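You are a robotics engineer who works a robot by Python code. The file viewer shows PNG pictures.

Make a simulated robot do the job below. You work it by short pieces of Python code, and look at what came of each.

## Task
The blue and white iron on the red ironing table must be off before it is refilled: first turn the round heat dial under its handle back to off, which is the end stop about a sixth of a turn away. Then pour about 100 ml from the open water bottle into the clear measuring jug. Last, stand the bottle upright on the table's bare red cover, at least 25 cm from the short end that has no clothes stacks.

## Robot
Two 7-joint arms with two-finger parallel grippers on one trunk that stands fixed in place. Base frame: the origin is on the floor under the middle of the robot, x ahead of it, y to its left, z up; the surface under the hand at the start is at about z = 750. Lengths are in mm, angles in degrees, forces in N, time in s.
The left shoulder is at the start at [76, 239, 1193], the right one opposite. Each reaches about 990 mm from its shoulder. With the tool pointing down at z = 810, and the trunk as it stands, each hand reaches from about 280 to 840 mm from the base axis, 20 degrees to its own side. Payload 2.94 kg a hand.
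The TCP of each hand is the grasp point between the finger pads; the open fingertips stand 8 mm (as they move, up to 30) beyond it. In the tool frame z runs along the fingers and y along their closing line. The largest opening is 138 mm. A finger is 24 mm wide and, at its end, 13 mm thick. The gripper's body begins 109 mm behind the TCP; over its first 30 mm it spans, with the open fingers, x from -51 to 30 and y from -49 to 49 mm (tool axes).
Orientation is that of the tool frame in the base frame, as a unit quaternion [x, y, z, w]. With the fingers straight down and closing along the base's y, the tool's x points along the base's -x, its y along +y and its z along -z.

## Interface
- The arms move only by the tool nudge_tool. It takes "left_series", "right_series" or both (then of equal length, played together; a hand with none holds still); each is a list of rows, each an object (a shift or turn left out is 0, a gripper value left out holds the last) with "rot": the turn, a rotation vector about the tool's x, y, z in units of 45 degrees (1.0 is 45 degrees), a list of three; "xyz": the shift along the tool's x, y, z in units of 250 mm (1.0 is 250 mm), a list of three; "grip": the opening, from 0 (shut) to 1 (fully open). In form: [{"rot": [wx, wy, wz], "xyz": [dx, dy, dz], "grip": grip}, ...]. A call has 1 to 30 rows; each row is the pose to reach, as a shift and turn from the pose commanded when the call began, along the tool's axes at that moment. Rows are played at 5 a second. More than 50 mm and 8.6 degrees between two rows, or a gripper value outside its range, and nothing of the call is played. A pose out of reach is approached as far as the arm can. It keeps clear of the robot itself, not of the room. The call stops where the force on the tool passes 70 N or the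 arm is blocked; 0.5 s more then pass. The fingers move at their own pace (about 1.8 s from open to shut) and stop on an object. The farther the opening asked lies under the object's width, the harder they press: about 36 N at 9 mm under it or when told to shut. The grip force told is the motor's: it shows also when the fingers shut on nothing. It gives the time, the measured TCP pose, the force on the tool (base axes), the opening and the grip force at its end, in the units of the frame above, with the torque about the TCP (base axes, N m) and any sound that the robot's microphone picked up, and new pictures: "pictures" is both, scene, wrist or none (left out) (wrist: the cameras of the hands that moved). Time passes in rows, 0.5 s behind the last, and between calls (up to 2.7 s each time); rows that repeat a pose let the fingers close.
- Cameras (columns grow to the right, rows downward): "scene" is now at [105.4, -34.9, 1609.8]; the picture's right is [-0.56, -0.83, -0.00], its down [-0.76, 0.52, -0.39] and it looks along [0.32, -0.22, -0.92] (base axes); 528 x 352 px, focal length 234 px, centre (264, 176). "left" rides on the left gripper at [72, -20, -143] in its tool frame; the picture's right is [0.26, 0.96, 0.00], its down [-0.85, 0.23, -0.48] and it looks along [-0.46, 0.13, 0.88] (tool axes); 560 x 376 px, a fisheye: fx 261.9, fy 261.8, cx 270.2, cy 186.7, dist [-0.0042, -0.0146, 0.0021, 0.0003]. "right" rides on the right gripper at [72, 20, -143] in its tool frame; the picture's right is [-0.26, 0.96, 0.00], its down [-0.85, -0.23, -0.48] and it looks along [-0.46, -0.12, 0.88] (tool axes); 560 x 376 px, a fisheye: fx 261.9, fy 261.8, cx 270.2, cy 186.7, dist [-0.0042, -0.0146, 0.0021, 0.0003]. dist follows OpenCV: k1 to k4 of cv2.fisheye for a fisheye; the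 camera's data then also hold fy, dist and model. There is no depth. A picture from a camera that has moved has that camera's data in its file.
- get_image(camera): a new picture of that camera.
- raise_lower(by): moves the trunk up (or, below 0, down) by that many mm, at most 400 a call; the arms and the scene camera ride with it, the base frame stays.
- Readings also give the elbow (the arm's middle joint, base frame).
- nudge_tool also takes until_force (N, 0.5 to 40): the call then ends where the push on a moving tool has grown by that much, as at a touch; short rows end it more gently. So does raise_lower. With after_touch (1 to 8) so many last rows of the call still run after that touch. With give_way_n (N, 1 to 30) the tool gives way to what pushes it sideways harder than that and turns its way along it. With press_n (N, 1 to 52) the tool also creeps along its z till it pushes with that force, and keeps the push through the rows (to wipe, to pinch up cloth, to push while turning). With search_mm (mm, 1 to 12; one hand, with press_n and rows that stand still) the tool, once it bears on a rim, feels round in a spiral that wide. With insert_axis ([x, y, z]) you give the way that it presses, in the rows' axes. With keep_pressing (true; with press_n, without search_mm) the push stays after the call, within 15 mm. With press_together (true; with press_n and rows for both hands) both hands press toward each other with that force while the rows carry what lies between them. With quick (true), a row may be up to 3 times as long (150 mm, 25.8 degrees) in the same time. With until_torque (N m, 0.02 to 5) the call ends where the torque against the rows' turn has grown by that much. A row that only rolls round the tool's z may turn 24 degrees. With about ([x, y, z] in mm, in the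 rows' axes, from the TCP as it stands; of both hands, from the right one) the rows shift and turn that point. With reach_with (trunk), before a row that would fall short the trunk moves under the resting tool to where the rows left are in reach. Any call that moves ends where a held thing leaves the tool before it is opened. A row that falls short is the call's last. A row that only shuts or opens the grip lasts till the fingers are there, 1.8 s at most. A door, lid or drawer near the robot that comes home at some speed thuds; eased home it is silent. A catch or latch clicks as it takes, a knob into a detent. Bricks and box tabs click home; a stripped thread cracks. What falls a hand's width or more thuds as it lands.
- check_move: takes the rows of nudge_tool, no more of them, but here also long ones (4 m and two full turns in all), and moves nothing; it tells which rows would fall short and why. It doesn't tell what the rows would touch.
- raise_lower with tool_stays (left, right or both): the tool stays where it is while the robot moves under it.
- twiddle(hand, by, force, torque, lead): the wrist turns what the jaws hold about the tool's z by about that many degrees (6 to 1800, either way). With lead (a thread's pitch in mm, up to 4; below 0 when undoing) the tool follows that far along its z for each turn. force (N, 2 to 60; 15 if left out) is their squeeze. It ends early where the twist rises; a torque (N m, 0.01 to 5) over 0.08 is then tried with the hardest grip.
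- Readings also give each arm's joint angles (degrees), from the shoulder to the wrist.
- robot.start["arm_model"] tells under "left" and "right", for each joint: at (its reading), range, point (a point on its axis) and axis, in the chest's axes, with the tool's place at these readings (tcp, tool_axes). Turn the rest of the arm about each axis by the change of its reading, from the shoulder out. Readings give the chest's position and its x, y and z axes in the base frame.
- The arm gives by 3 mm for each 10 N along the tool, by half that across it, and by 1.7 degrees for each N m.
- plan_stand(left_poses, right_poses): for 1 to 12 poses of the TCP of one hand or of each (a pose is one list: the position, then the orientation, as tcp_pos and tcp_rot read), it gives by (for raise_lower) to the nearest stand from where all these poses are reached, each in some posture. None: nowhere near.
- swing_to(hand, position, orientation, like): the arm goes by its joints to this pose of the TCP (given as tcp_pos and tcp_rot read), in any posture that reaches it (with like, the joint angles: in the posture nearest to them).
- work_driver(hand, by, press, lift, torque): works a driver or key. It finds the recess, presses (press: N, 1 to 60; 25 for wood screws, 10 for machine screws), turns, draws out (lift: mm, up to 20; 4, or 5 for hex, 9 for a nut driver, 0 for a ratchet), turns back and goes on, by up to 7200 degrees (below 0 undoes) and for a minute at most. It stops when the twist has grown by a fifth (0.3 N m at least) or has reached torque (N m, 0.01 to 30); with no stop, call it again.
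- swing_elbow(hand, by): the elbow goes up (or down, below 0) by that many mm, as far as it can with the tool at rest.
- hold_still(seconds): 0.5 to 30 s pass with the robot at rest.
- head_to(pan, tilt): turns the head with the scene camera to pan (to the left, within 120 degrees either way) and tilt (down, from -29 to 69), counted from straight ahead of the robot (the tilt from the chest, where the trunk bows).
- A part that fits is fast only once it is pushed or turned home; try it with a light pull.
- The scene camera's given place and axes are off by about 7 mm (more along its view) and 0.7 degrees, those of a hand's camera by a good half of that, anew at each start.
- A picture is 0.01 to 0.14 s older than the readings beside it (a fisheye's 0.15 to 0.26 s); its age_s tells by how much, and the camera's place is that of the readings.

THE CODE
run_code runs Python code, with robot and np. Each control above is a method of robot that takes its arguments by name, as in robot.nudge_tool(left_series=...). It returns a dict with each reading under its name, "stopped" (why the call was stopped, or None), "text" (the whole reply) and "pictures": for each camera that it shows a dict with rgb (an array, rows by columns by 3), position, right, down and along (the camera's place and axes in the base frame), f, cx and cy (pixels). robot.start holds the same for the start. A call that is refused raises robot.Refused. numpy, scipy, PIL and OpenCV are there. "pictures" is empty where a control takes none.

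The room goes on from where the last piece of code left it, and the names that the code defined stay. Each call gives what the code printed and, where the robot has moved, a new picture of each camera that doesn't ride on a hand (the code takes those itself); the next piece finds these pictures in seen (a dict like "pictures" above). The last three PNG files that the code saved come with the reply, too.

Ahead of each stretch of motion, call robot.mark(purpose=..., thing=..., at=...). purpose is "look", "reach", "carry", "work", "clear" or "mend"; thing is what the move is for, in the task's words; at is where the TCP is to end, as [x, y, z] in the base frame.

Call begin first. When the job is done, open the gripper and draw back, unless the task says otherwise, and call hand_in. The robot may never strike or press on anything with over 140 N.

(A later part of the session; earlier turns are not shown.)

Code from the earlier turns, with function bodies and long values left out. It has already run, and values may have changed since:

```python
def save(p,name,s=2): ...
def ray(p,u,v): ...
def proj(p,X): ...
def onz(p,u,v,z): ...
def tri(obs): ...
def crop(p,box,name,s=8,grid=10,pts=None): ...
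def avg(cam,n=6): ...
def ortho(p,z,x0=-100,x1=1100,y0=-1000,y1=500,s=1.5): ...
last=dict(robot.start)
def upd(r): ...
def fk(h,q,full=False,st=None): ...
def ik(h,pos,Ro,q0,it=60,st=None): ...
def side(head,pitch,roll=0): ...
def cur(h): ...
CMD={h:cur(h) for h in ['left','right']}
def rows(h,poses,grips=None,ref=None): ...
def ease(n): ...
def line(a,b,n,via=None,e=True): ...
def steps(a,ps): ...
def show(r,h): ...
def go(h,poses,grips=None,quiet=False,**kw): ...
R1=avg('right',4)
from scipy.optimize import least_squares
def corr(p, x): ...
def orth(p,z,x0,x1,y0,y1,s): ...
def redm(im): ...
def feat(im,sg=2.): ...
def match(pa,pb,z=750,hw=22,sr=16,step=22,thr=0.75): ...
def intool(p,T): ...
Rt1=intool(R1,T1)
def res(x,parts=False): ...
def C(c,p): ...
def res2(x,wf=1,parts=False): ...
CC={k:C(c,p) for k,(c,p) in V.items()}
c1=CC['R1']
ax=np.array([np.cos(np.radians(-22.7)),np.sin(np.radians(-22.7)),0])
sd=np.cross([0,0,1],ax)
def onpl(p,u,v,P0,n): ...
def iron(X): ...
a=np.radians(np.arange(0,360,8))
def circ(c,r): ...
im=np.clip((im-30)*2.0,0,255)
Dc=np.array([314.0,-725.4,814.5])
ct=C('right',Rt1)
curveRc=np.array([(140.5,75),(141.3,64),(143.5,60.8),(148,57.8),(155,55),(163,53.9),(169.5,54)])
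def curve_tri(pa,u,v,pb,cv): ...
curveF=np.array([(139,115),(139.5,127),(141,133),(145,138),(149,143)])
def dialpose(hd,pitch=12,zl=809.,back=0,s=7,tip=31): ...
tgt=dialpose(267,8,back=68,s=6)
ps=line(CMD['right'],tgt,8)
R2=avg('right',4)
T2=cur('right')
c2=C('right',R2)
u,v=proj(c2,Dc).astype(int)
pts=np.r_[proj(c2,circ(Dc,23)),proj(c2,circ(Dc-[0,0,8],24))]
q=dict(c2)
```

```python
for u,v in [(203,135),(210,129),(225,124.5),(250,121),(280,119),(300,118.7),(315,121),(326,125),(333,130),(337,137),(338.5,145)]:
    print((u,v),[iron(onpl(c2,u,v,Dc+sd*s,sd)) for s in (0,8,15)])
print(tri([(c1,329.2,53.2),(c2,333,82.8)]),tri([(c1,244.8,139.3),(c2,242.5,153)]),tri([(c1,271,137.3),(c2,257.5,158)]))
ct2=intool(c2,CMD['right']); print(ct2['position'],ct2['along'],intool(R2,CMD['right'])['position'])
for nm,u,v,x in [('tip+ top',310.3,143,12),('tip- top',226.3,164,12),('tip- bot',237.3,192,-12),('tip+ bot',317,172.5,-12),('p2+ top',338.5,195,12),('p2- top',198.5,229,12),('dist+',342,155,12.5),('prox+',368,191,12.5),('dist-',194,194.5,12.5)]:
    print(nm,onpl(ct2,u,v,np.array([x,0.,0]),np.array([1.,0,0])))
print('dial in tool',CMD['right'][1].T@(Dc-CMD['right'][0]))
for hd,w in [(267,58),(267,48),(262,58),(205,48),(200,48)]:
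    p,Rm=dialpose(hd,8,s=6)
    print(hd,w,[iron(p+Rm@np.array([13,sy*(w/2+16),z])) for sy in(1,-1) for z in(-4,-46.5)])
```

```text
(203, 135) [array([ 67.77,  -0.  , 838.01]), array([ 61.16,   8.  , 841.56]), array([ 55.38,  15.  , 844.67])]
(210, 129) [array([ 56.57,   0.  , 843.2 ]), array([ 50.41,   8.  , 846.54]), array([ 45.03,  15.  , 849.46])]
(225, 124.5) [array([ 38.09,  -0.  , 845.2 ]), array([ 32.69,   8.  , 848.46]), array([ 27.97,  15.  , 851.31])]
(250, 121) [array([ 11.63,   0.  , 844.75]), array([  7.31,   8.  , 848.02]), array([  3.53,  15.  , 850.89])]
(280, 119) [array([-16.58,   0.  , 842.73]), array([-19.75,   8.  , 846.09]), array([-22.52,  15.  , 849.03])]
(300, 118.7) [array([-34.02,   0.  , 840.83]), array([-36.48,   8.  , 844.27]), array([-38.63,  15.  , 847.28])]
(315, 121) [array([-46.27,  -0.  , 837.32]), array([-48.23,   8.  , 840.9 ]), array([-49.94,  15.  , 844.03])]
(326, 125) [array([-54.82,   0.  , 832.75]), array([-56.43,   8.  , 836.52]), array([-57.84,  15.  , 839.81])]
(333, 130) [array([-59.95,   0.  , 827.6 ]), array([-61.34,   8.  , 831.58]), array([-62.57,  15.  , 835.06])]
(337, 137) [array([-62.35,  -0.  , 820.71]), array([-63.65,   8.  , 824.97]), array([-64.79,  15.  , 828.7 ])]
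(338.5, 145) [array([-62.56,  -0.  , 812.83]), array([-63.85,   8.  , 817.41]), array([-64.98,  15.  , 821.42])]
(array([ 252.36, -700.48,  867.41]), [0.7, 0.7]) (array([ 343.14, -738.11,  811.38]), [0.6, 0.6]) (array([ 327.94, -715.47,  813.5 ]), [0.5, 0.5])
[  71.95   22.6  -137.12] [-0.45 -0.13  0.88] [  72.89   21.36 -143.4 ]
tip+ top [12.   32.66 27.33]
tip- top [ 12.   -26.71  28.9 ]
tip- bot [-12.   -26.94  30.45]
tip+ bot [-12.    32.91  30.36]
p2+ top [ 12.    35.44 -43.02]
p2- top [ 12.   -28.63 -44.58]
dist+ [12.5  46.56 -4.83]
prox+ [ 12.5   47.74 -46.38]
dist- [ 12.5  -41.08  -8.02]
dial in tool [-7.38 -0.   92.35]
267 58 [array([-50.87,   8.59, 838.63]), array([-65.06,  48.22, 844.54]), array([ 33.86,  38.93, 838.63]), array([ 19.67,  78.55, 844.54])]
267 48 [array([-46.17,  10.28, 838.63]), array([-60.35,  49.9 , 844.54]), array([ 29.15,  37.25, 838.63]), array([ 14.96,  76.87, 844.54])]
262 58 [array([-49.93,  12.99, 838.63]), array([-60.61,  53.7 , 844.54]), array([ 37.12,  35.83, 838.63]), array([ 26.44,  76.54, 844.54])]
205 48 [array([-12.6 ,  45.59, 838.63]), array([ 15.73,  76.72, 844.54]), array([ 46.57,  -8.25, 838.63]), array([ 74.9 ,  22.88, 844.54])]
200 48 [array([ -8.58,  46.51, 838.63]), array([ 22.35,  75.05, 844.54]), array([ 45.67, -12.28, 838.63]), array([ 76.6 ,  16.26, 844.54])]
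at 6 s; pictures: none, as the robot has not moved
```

```python
Dc=np.array([314.7,-725.7,814.5])
def dp(hd,back=0,zl=808.5,pitch=6): return dialpose(hd,pitch,zl=zl,back=back,s=6,tip=30.5)
ps=line(CMD['right'],dp(255,back=34),4,e=False)+[dp(255,back=b) for b in (24,14,6,0)]
print(steps(CMD['right'],ps),ps[-1][0])
robot.mark(purpose='reach',thing='heat dial of the iron',at=[float(v) for v in ps[-1][0]])
r=go('right',ps,until_force=3.5)
def lookdial(name='b.png',k=1.6,box=(190,120,390,260),s=7):
    p=avg('right',4); c=C('right',p)
    pts=np.r_[proj(c,circ(Dc,23)),proj(c,circ(Dc-[0,0,8],24))]
    q=dict(c); q['rgb']=np.clip((np.asarray(c['rgb']).astype(float)-10)*k,0,255)
    crop(q,box,name,s,pts=pts[::2]); save(p,'a.png',2); return p
R3=lookdial(); print(cur('right'),CMD['right'])
```

```text
(np.float64(10.000000000000052), np.float64(3.0412309120521153)) [ 320.68 -703.38  823.62]
stopped None t 9.3 pos [319.7, -703.3, 822.6] F [0.0, 2.2, 1.9] T [-0.04, -0.01, 0.08] w 58.2 gf 0.3 q [77.0, 74.8, -138.8, 113.1, 51.4, -108.1, 3.2] elb [284.0, -556.3, 1178.6]
(array([ 319.7, -703.3,  822.6]), array([[-0.02, -0.97, -0.25],
       [-0.1 ,  0.25, -0.96],
       [ 0.99,  0.  , -0.1 ]])) (array([ 320.68, -703.38,  823.62]), array([[-0.03, -0.97, -0.26],
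       [-0.1 ,  0.26, -0.96],
       [ 0.99,  0.  , -0.1 ]]))
at 9 s; pictures: scene, b.png, a.png
```

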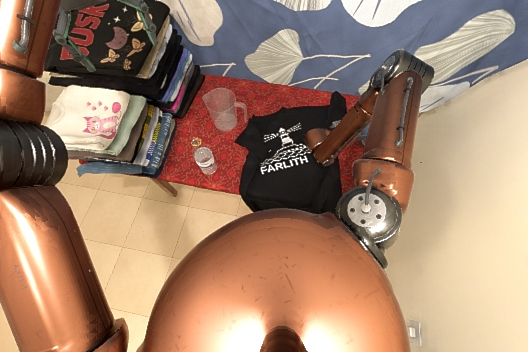

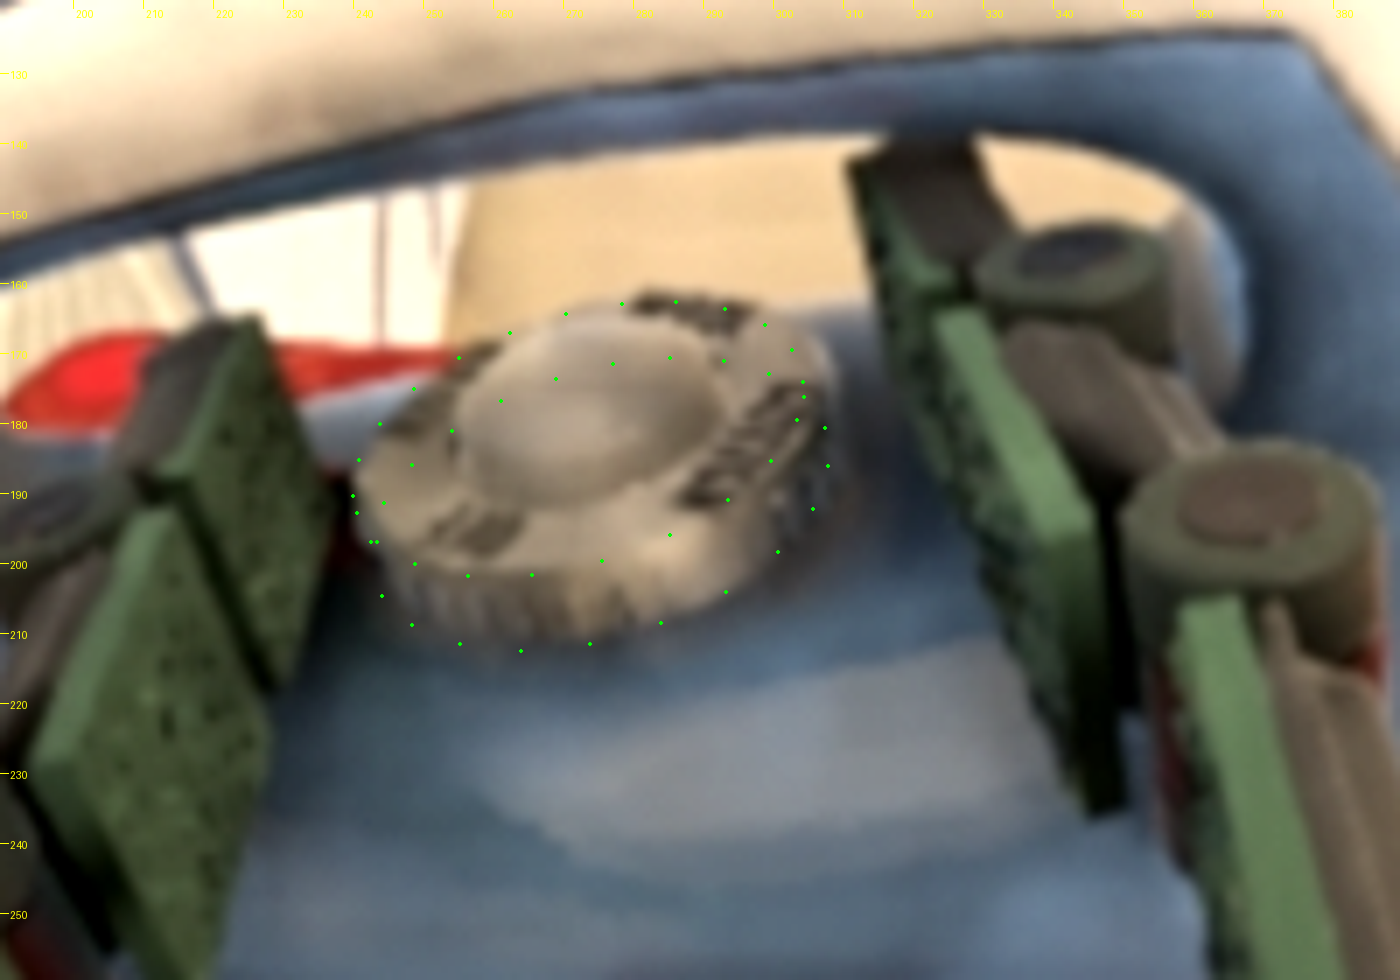

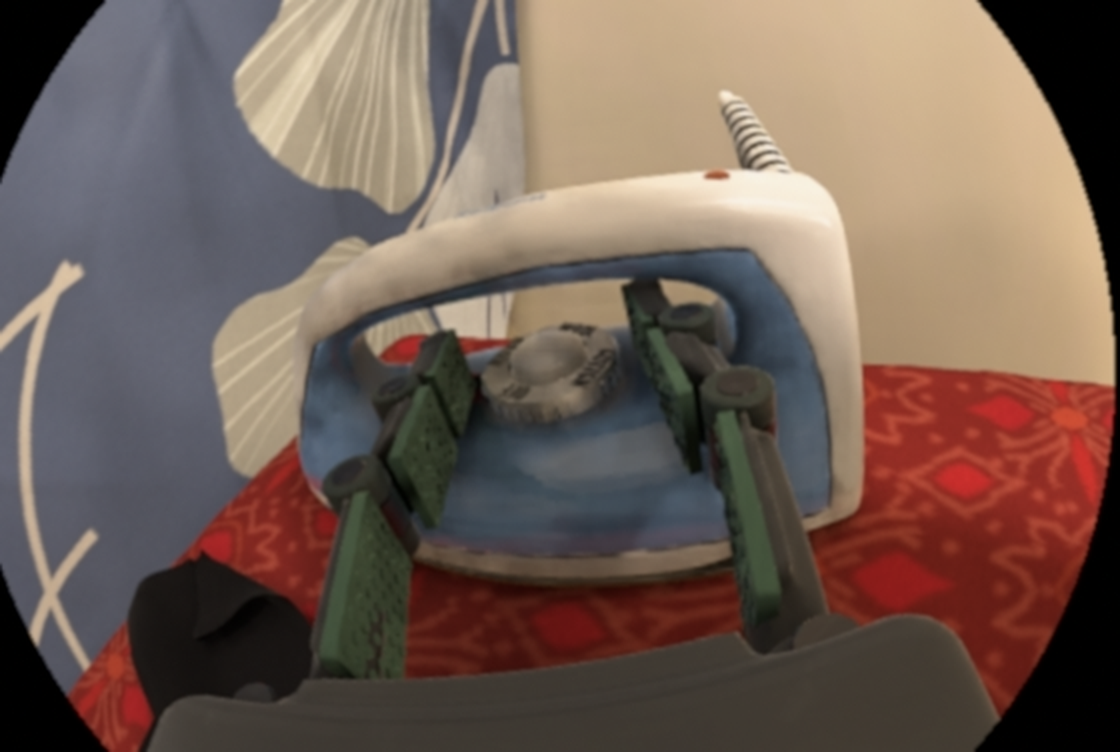

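```python
Dc=np.array([315.7,-726.0,814.5])
robot.mark(purpose='work',thing='heat dial of the iron',at=[float(v) for v in dp(221,zl=809.5)[0]])
r=go('right',[dp(255,zl=809.5)]*3,[41/138]*3)
if 43<r['right_width']<50:
    ps=[dp(h,zl=809.5) for h in np.linspace(255,221,10)[1:]]
    r=go('right',ps,until_torque=0.35)
R4=lookdial()
```

```text
stopped None t 10.4 pos [319.8, -703.6, 823.2] F [1.6, -0.1, 0.2] T [-0.01, 0.0, 0.1] w 48.4 gf 24.1 q [77.1, 74.9, -138.7, 113.0, 51.6, -108.0, 3.1] elb [287.4, -558.1, 1179.1]
stopped None t 13.2 pos [332.9, -711.9, 823.3] F [-0.4, -0.2, -4.2] T [0.08, -0.16, 0.1] w 48.0 gf 24.3 q [73.3, 67.6, -125.0, 83.4, 83.7, -110.3, -8.6] elb [319.4, -530.8, 1143.5]
at 13 s; pictures: scene, b.png, a.png
```

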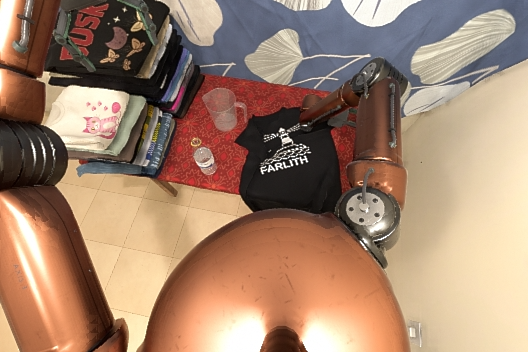

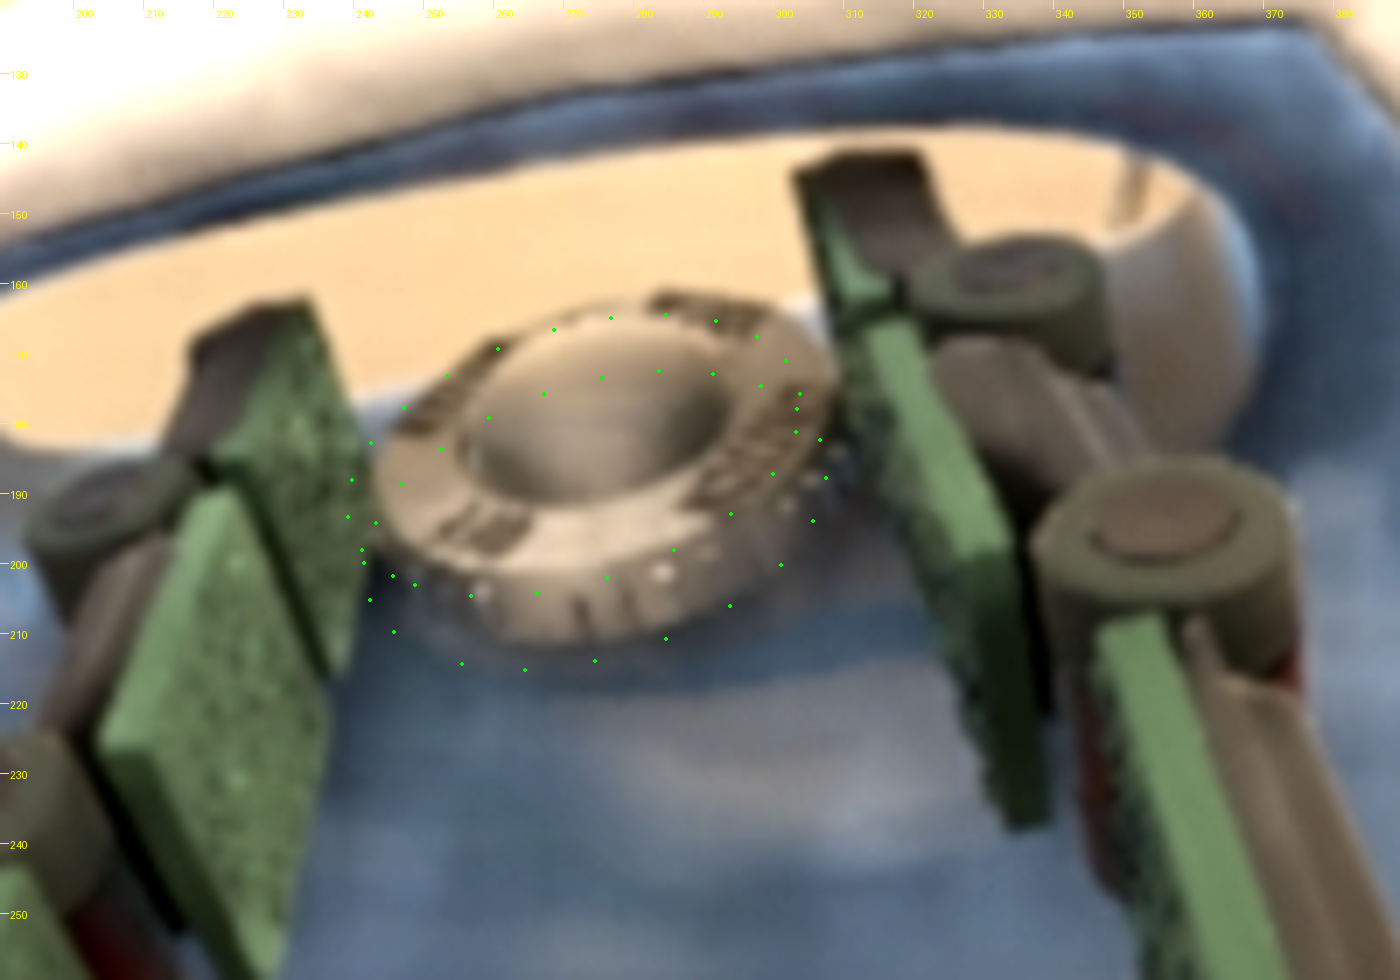

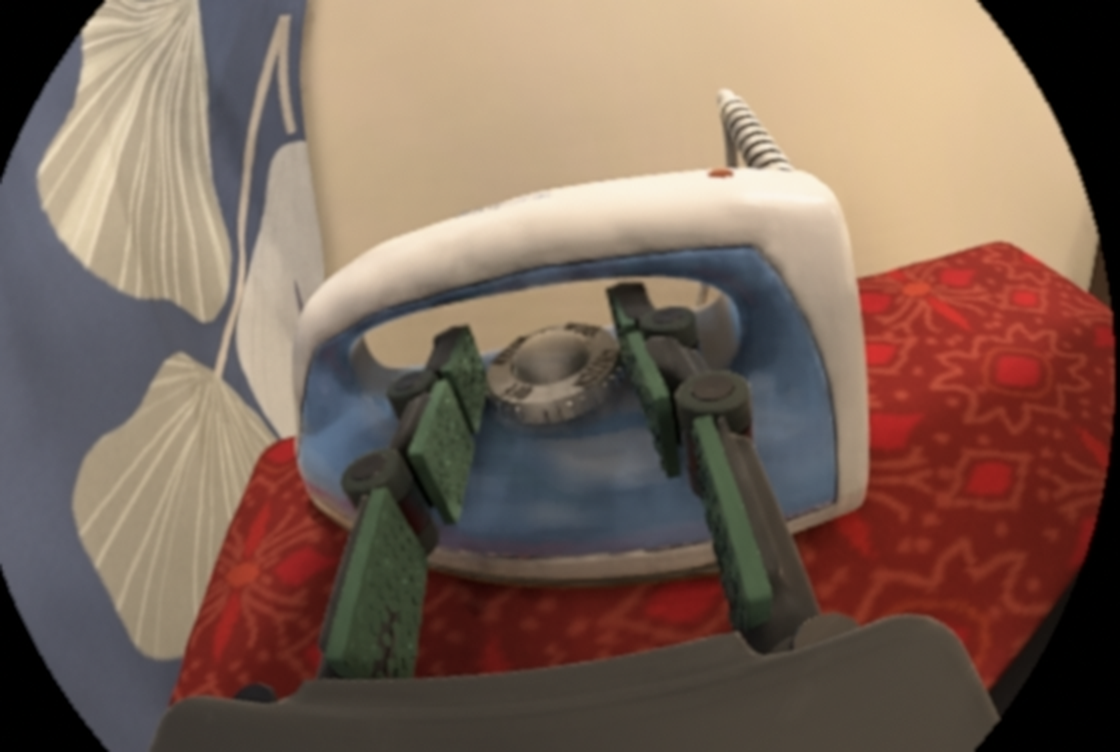

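```python
def lampang(p,u,v):
    X=onz(C('right',p),u,v,867.4); d=Dc-X; return X,np.degrees(np.arctan2(d[1],d[0]))
print(lampang(R3,358,87),lampang(R4,360.2,86.3))
robot.mark(purpose='mend',thing='iron, turned along with its dial',at=[float(v) for v in dp(256,zl=809.5)[0]])
ps=[dp(221+35*t,zl=809.5) for t in ease(8)]
r=go('right',ps+[ps[-1]]*2,until_torque=0.5)
R5=lookdial()
```

```text
(array([ 253.63, -700.21,  867.4 ]), np.float64(-22.562939385725777)) (array([ 273.6 , -671.84,  867.4 ]), np.float64(-52.141818080543274))
stopped None t 15.4 pos [320.1, -702.9, 823.3] F [-0.7, -1.0, -4.5] T [0.2, -0.09, 0.0] w 48.4 gf 24.2 q [76.1, 75.6, -138.0, 113.6, 49.7, -108.4, 2.8] elb [278.3, -556.9, 1181.3]
at 15 s; pictures: scene, b.png, a.png
```

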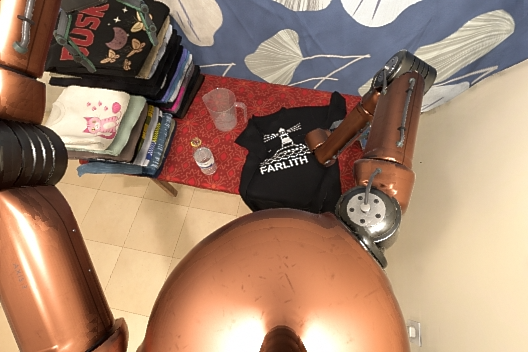

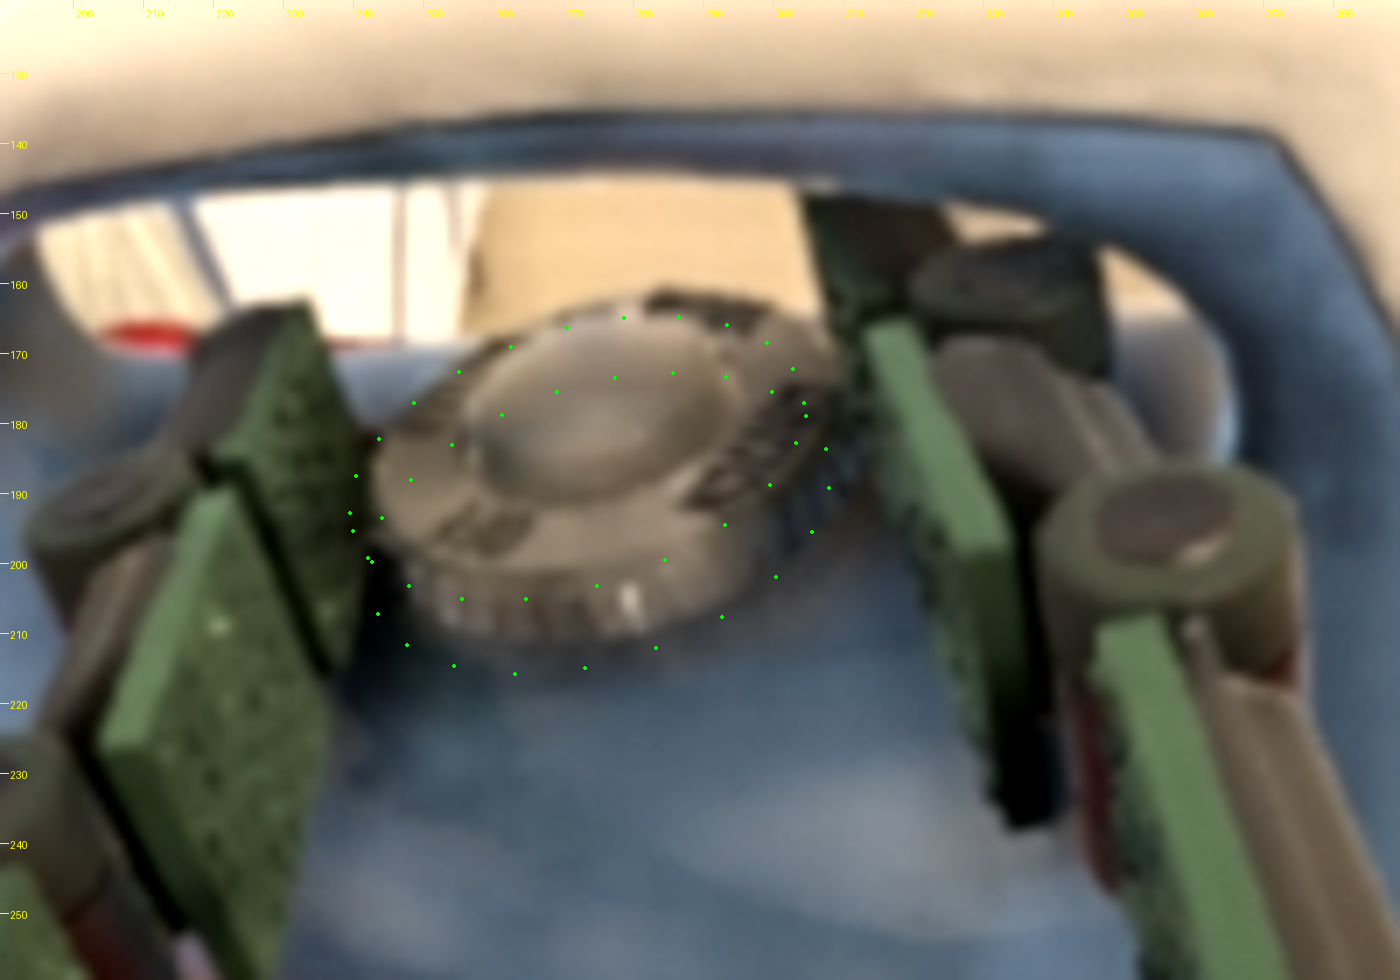

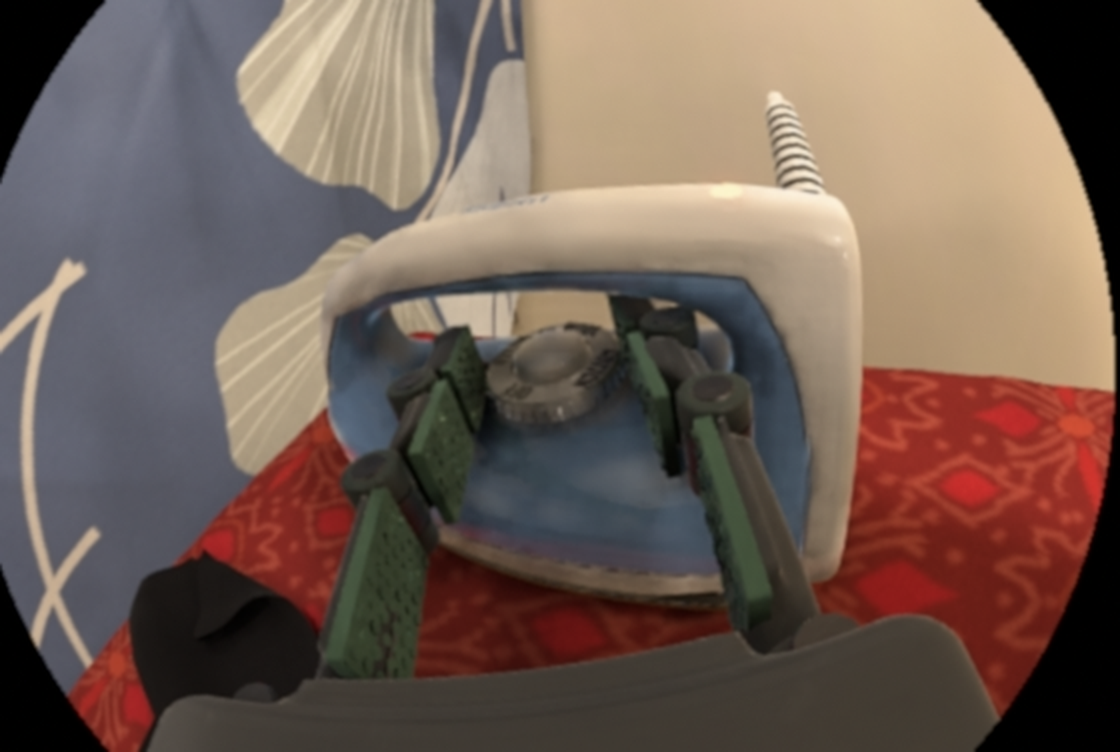

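```python
print(lampang(R5,363,95))
def enh(p,k=3,g=0.7):
    q=dict(p); q['rgb']=np.clip(255*(np.asarray(p['rgb']).astype(float)*k/255)**g,0,255); return q
crop(enh(R1,2),(228,122,268,156),'a.png',24,grid=2); crop(enh(R2,2),(228,140,268,174),'b.png',24,grid=2); crop(enh(R3,2),(212,172,262,222),'c.png',18,grid=2)
```

```text
(array([ 258.71, -690.89,  867.4 ]), np.float64(-31.63557647506928))
at 15 s; pictures: a.png, b.png, c.png
```

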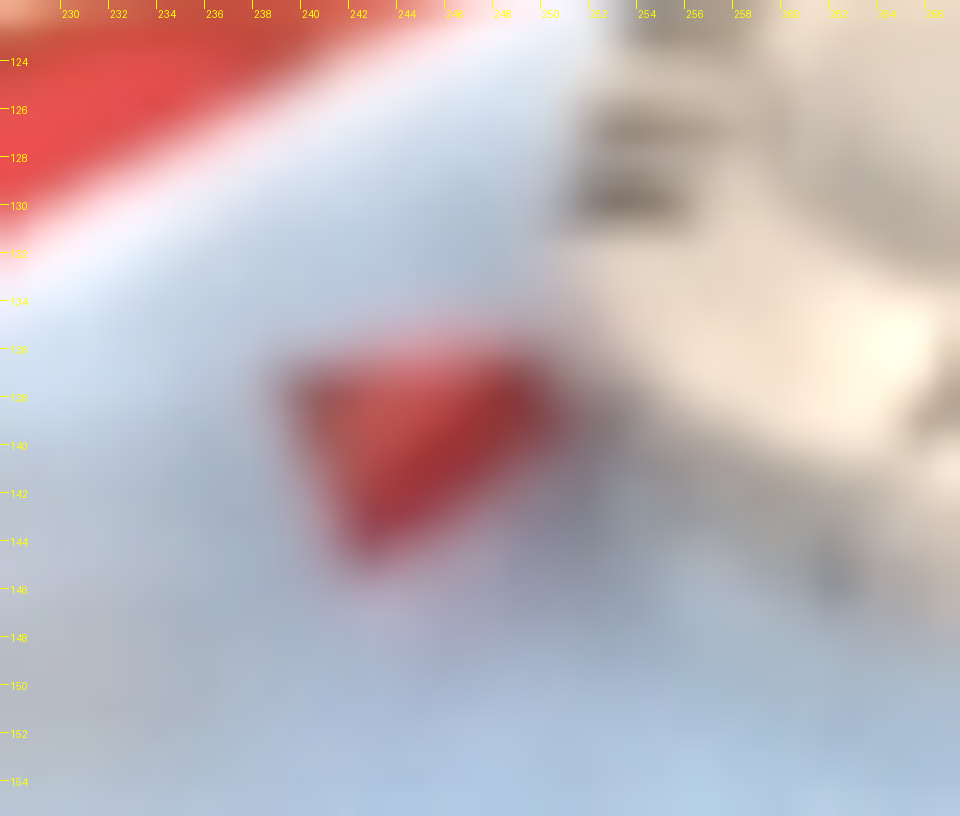

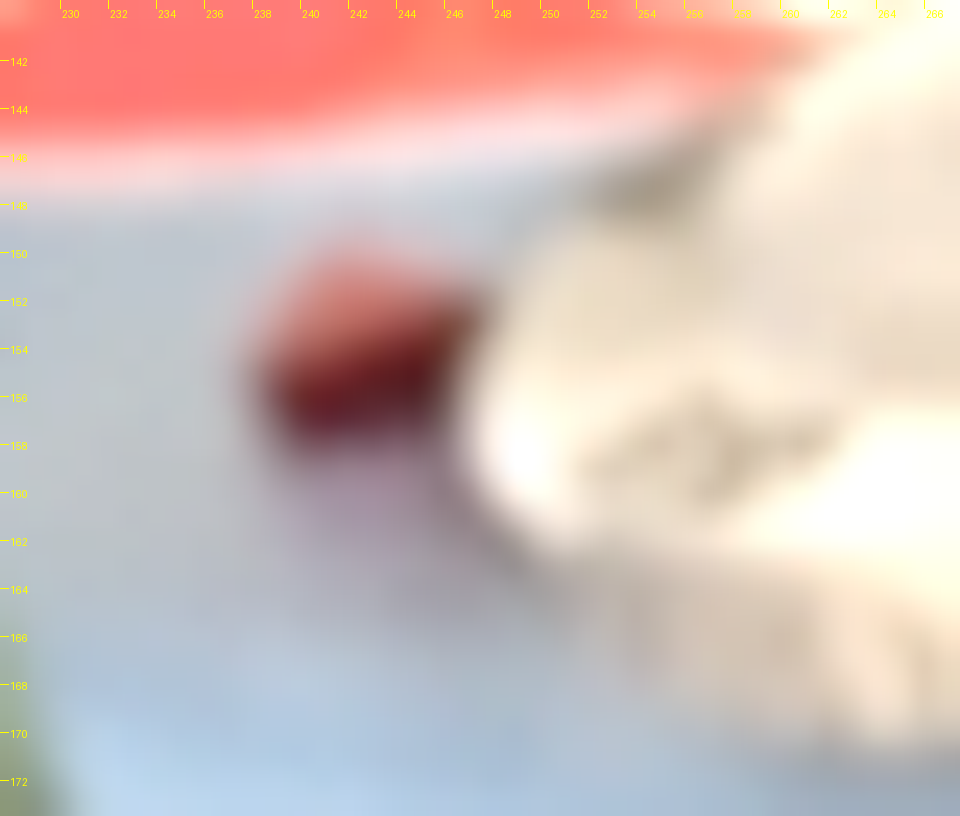

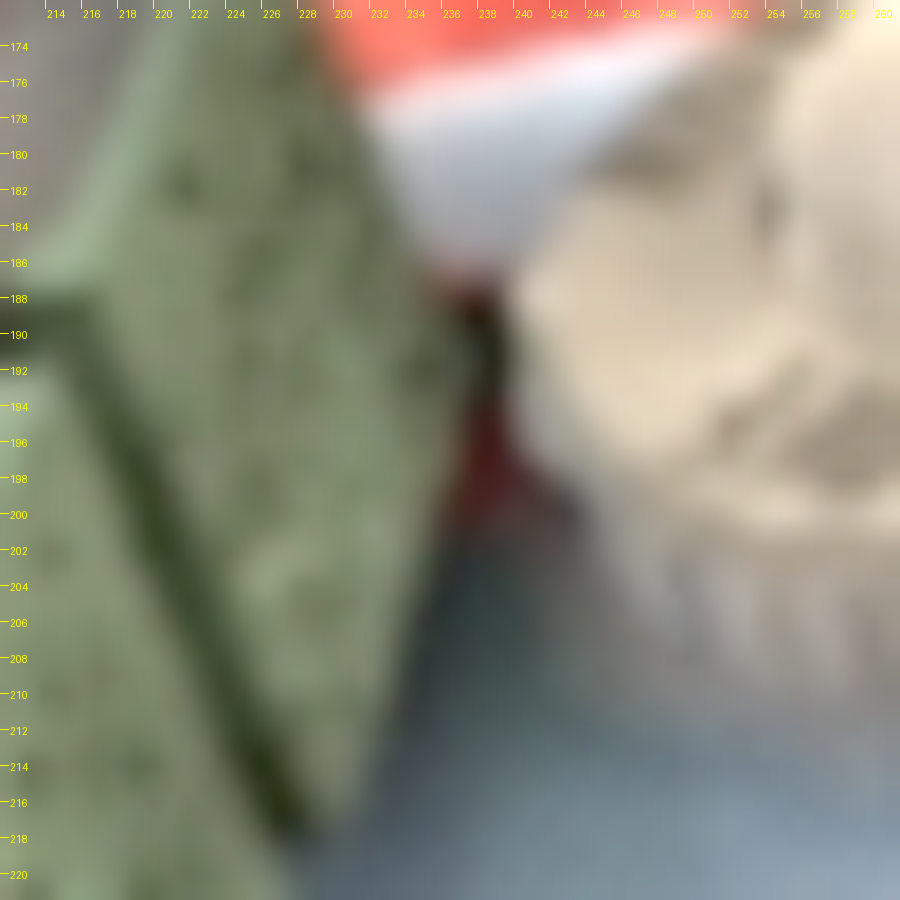

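```python
robot.mark(purpose='work',thing='heat dial of the iron',at=[float(v) for v in dp(243,zl=809.2)[0]])
r=go('right',[dp(256-13*t,zl=809.2) for t in ease(4)],until_torque=0.3)
R6=avg('right',2); save(R6,'c.png',2)
tg=dp(261,back=6,zl=809.7,pitch=3.5)
robot.mark(purpose='reach',thing='heat dial of the iron',at=[float(v) for v in tg[0]])
p0=CMD['right']
ps=[p0]+line(p0,dp(248,back=5,zl=809.7,pitch=4.5),2,e=False)+[dp(h,back=6,zl=809.7,pitch=3.5) for h in (254,259,261)]
r=go('right',ps,[55/138]*len(ps))
R7=lookdial()
```

```text
stopped None t 16.5 pos [324.9, -704.7, 823.3] F [1.0, 0.9, -3.2] T [0.01, -0.12, 0.04] w 48.4 gf 24.1 q [75.5, 72.9, -131.5, 104.4, 64.0, -108.6, -0.8] elb [294.5, -552.1, 1170.8]
stopped None t 18.5 pos [319.5, -695.5, 824.3] F [2.0, -0.5, 0.0] T [0.01, 0.02, -0.1] w 54.2 gf 0.0 q [75.6, 74.1, -140.6, 115.6, 46.1, -111.1, 5.5] elb [283.9, -555.7, 1169.8]
at 19 s; pictures: scene, c.png, b.png, a.png
```

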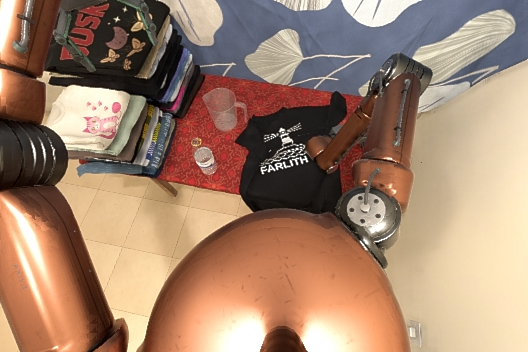

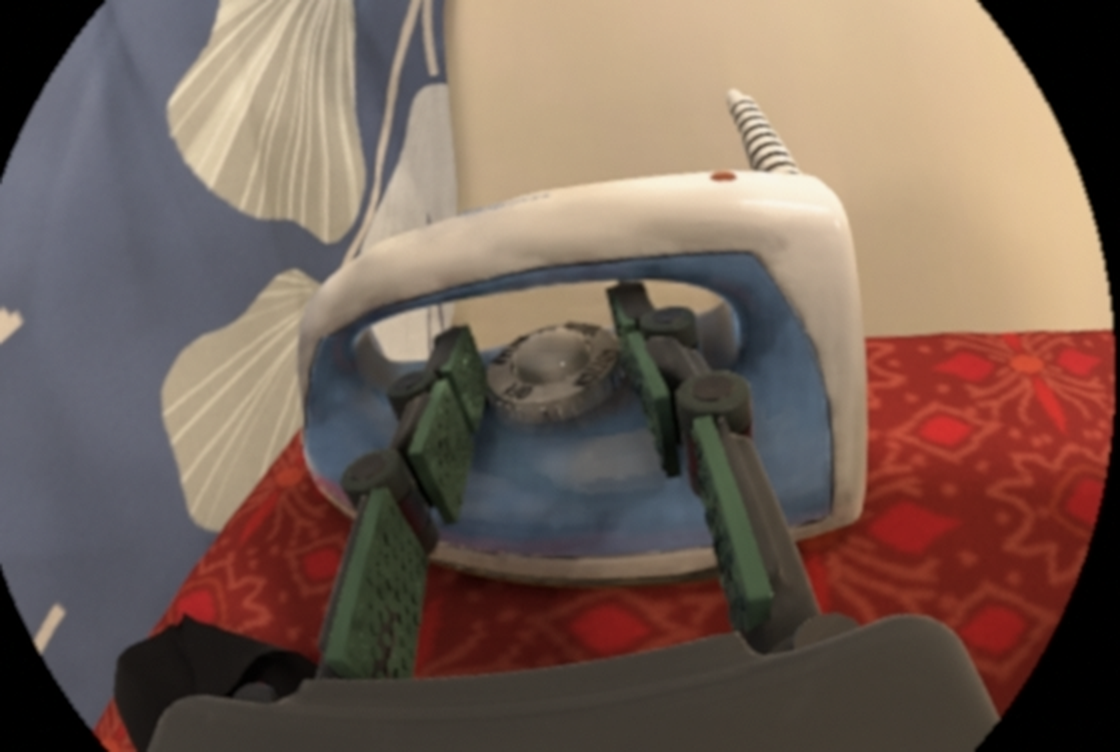

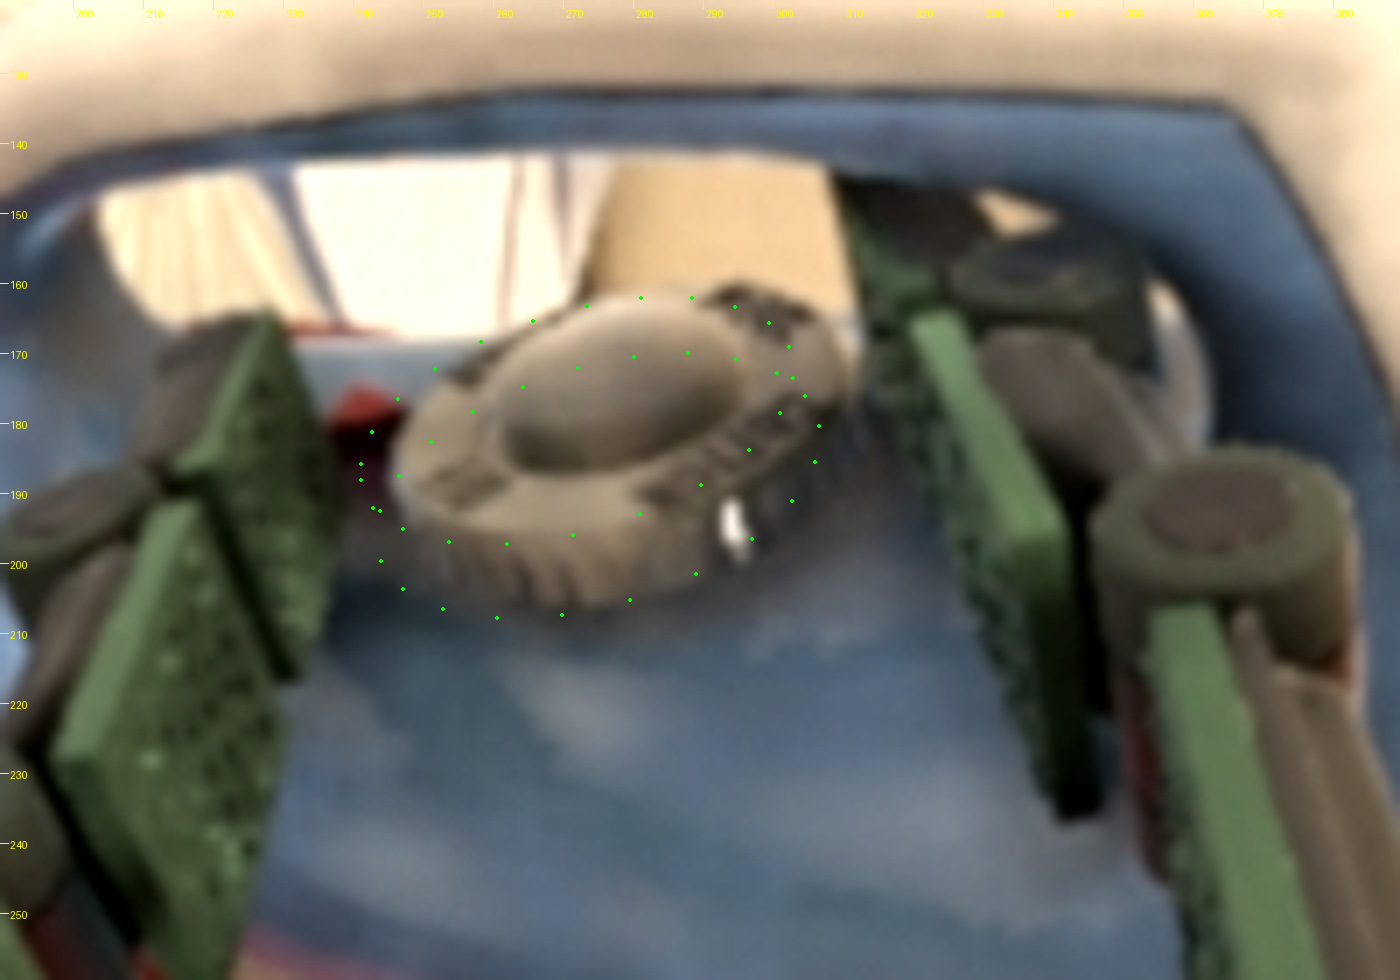

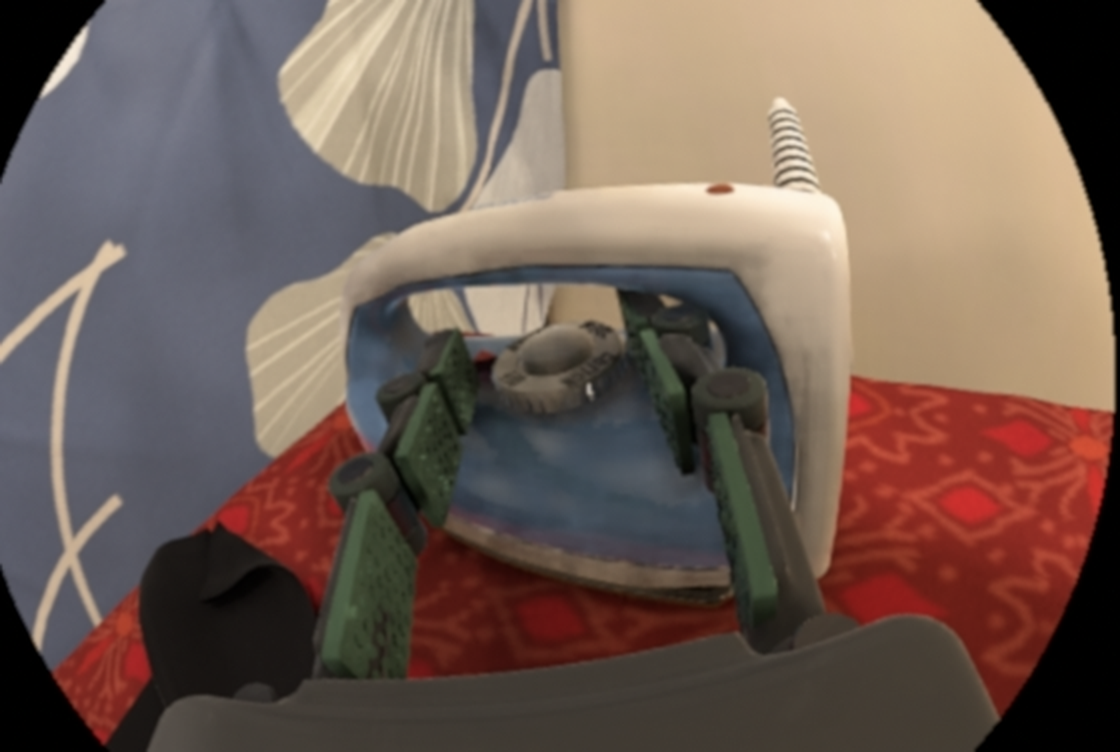

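```python
print('pointer corners',tri([(c1,241.5,142.7),(c2,238,154.7)]),tri([(c1,242.5,145.7),(c2,239.3,158.7)]),tri([(c1,238.7,137),(c2,242,149.5)]),tri([(c1,250,135.7),(c2,248,151.7)]))
def fitdial(c,pts,z=814.5,r=23.6):
    Q=np.array([onz(c,u,v,z)[:2] for u,v in pts])
    s=least_squares(lambda x:np.linalg.norm(Q-x[:2],axis=1)-x[2],np.r_[Q.mean(0),r]); return s.x,s.fun
c7=C('right',R7); c5=C('right',R5)
f7=fitdial(c7,[(245.3,186),(250,193),(262,195.3),(280,193),(295,186.5),(307,177),(310,171),(305,163),(294,160),(276,161.7),(260,169),(250,176.5)]);print(f7)
f5=fitdial(c5,[(242.5,188),(248,197),(262,201),(280,199),(295,191.5),(307,180),(309,173),(302,164),(288,160.5),(272,163.5),(258,170),(248,178)]);print(f5)
def ang(X,c): return np.degrees(np.arctan2(X[1]-c[1],X[0]-c[0]))
cc=f7[0]
for nm,u,v,z in [('OFF',256,188.3,814.5),('COTTON',292,184.5,814.5),('WOOL',297,163.5,814.5),('ptr',241,178.3,812.5),('lamp',360,94.3,867.4)]:
    X=onz(c7,u,v,z); print(nm,X,ang(X,cc),np.linalg.norm(X[:2]-cc[:2]))
# finger tips as the same camera sees them
ctn=C('right',Rt1)
Tc=lambda c:(lambda Rm:(c['position']-Rm@ctn['position'],Rm))(np.stack([c['right'],c['down'],c['along']],1)@np.stack([ctn['right'],ctn['down'],ctn['along']],1).T)
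for c,f in((c5,f5),(c7,f7)):
    T=Tc(c); print(T[0],'dial in tool',T[1].T@(np.r_[f[0][:2],814.5]-T[0]))
print(CMD['right'][0],cur('right')[0],np.degrees(np.arcsin(cur('right')[1][2,2])),ang(cur('right')[1][:,2],[0,0]))
```

```text
pointer corners (array([ 347.9 , -737.46,  811.26]), [0.7, 0.7]) (array([ 348.12, -738.1 ,  806.5 ]), [0.4, 0.4]) (array([ 344.12, -747.71,  810.47]), [0.8, 0.8]) (array([ 337.26, -736.86,  811.79]), [0.5, 0.5])
(array([ 311.31, -726.17,   23.36]), array([ 0.7 ,  0.86, -0.04, -0.46, -0.88, -0.04,  0.58,  0.35,  0.13,  0.19, -1.13, -0.26]))
(array([ 311.78, -728.78,   23.49]), array([ 0.65,  0.09, -0.04,  0.24, -0.55, -0.13,  0.17, -0.05,  0.73, -0.16, -0.69, -0.26]))
OFF [ 328.2  -718.88  814.5 ] 23.343415929678898 18.398971814043527
COTTON [ 304.4  -708.74  814.5 ] 111.61075172262916 18.74781899622567
WOOL [ 293.81 -735.25  814.5 ] -152.5810700418398 19.710737455021818
ptr [ 338.08 -744.83  812.5 ] -34.88106011616966 32.62966304593269
lamp [ 257.69 -688.07  867.4 ] 144.60236921313384 65.77828649985783
[ 320.06 -704.88  823.67] dial in tool [-6.3   2.41 26.04]
[ 319.75 -695.05  823.88] dial in tool [-7.35  3.5  32.58]
[ 320.35 -696.66  823.91] [ 319.5 -695.5  824.3] -3.6122760198372807 -99.0119688746224
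at 19 s; pictures: none, as the robot has not moved
```

```python
Dc=np.array([313.9,-726.6,814.5])
def dq(h): return dp(h,back=7,zl=809.7,pitch=3.5)
robot.mark(purpose='work',thing='heat dial of the iron',at=[float(v) for v in dq(229)[0]])
r=go('right',[CMD['right'],dq(260.5),dq(260.5)],[41.5/138]*3)
if 44<r['right_width']<50:
    ps=[dq(h) for h in np.linspace(260.5,229,9)[1:]]
    r=go('right',ps,until_torque=0.25)
R8=lookdial()
```

```text
stopped None t 20.0 pos [318.8, -696.7, 822.7] F [1.4, -1.2, 0.4] T [0.01, 0.01, 0.05] w 46.5 gf 16.1 q [75.5, 74.2, -140.4, 115.5, 46.5, -111.0, 5.4] elb [283.9, -555.7, 1169.8]
stopped None t 22.0 pos [333.0, -703.0, 823.6] F [0.4, -0.3, 0.2] T [0.03, -0.1, 0.08] w 46.5 gf 15.9 q [73.7, 67.9, -127.1, 90.2, 77.9, -111.0, -5.3] elb [314.9, -531.5, 1148.6]
at 22 s; pictures: scene, b.png, a.png
```

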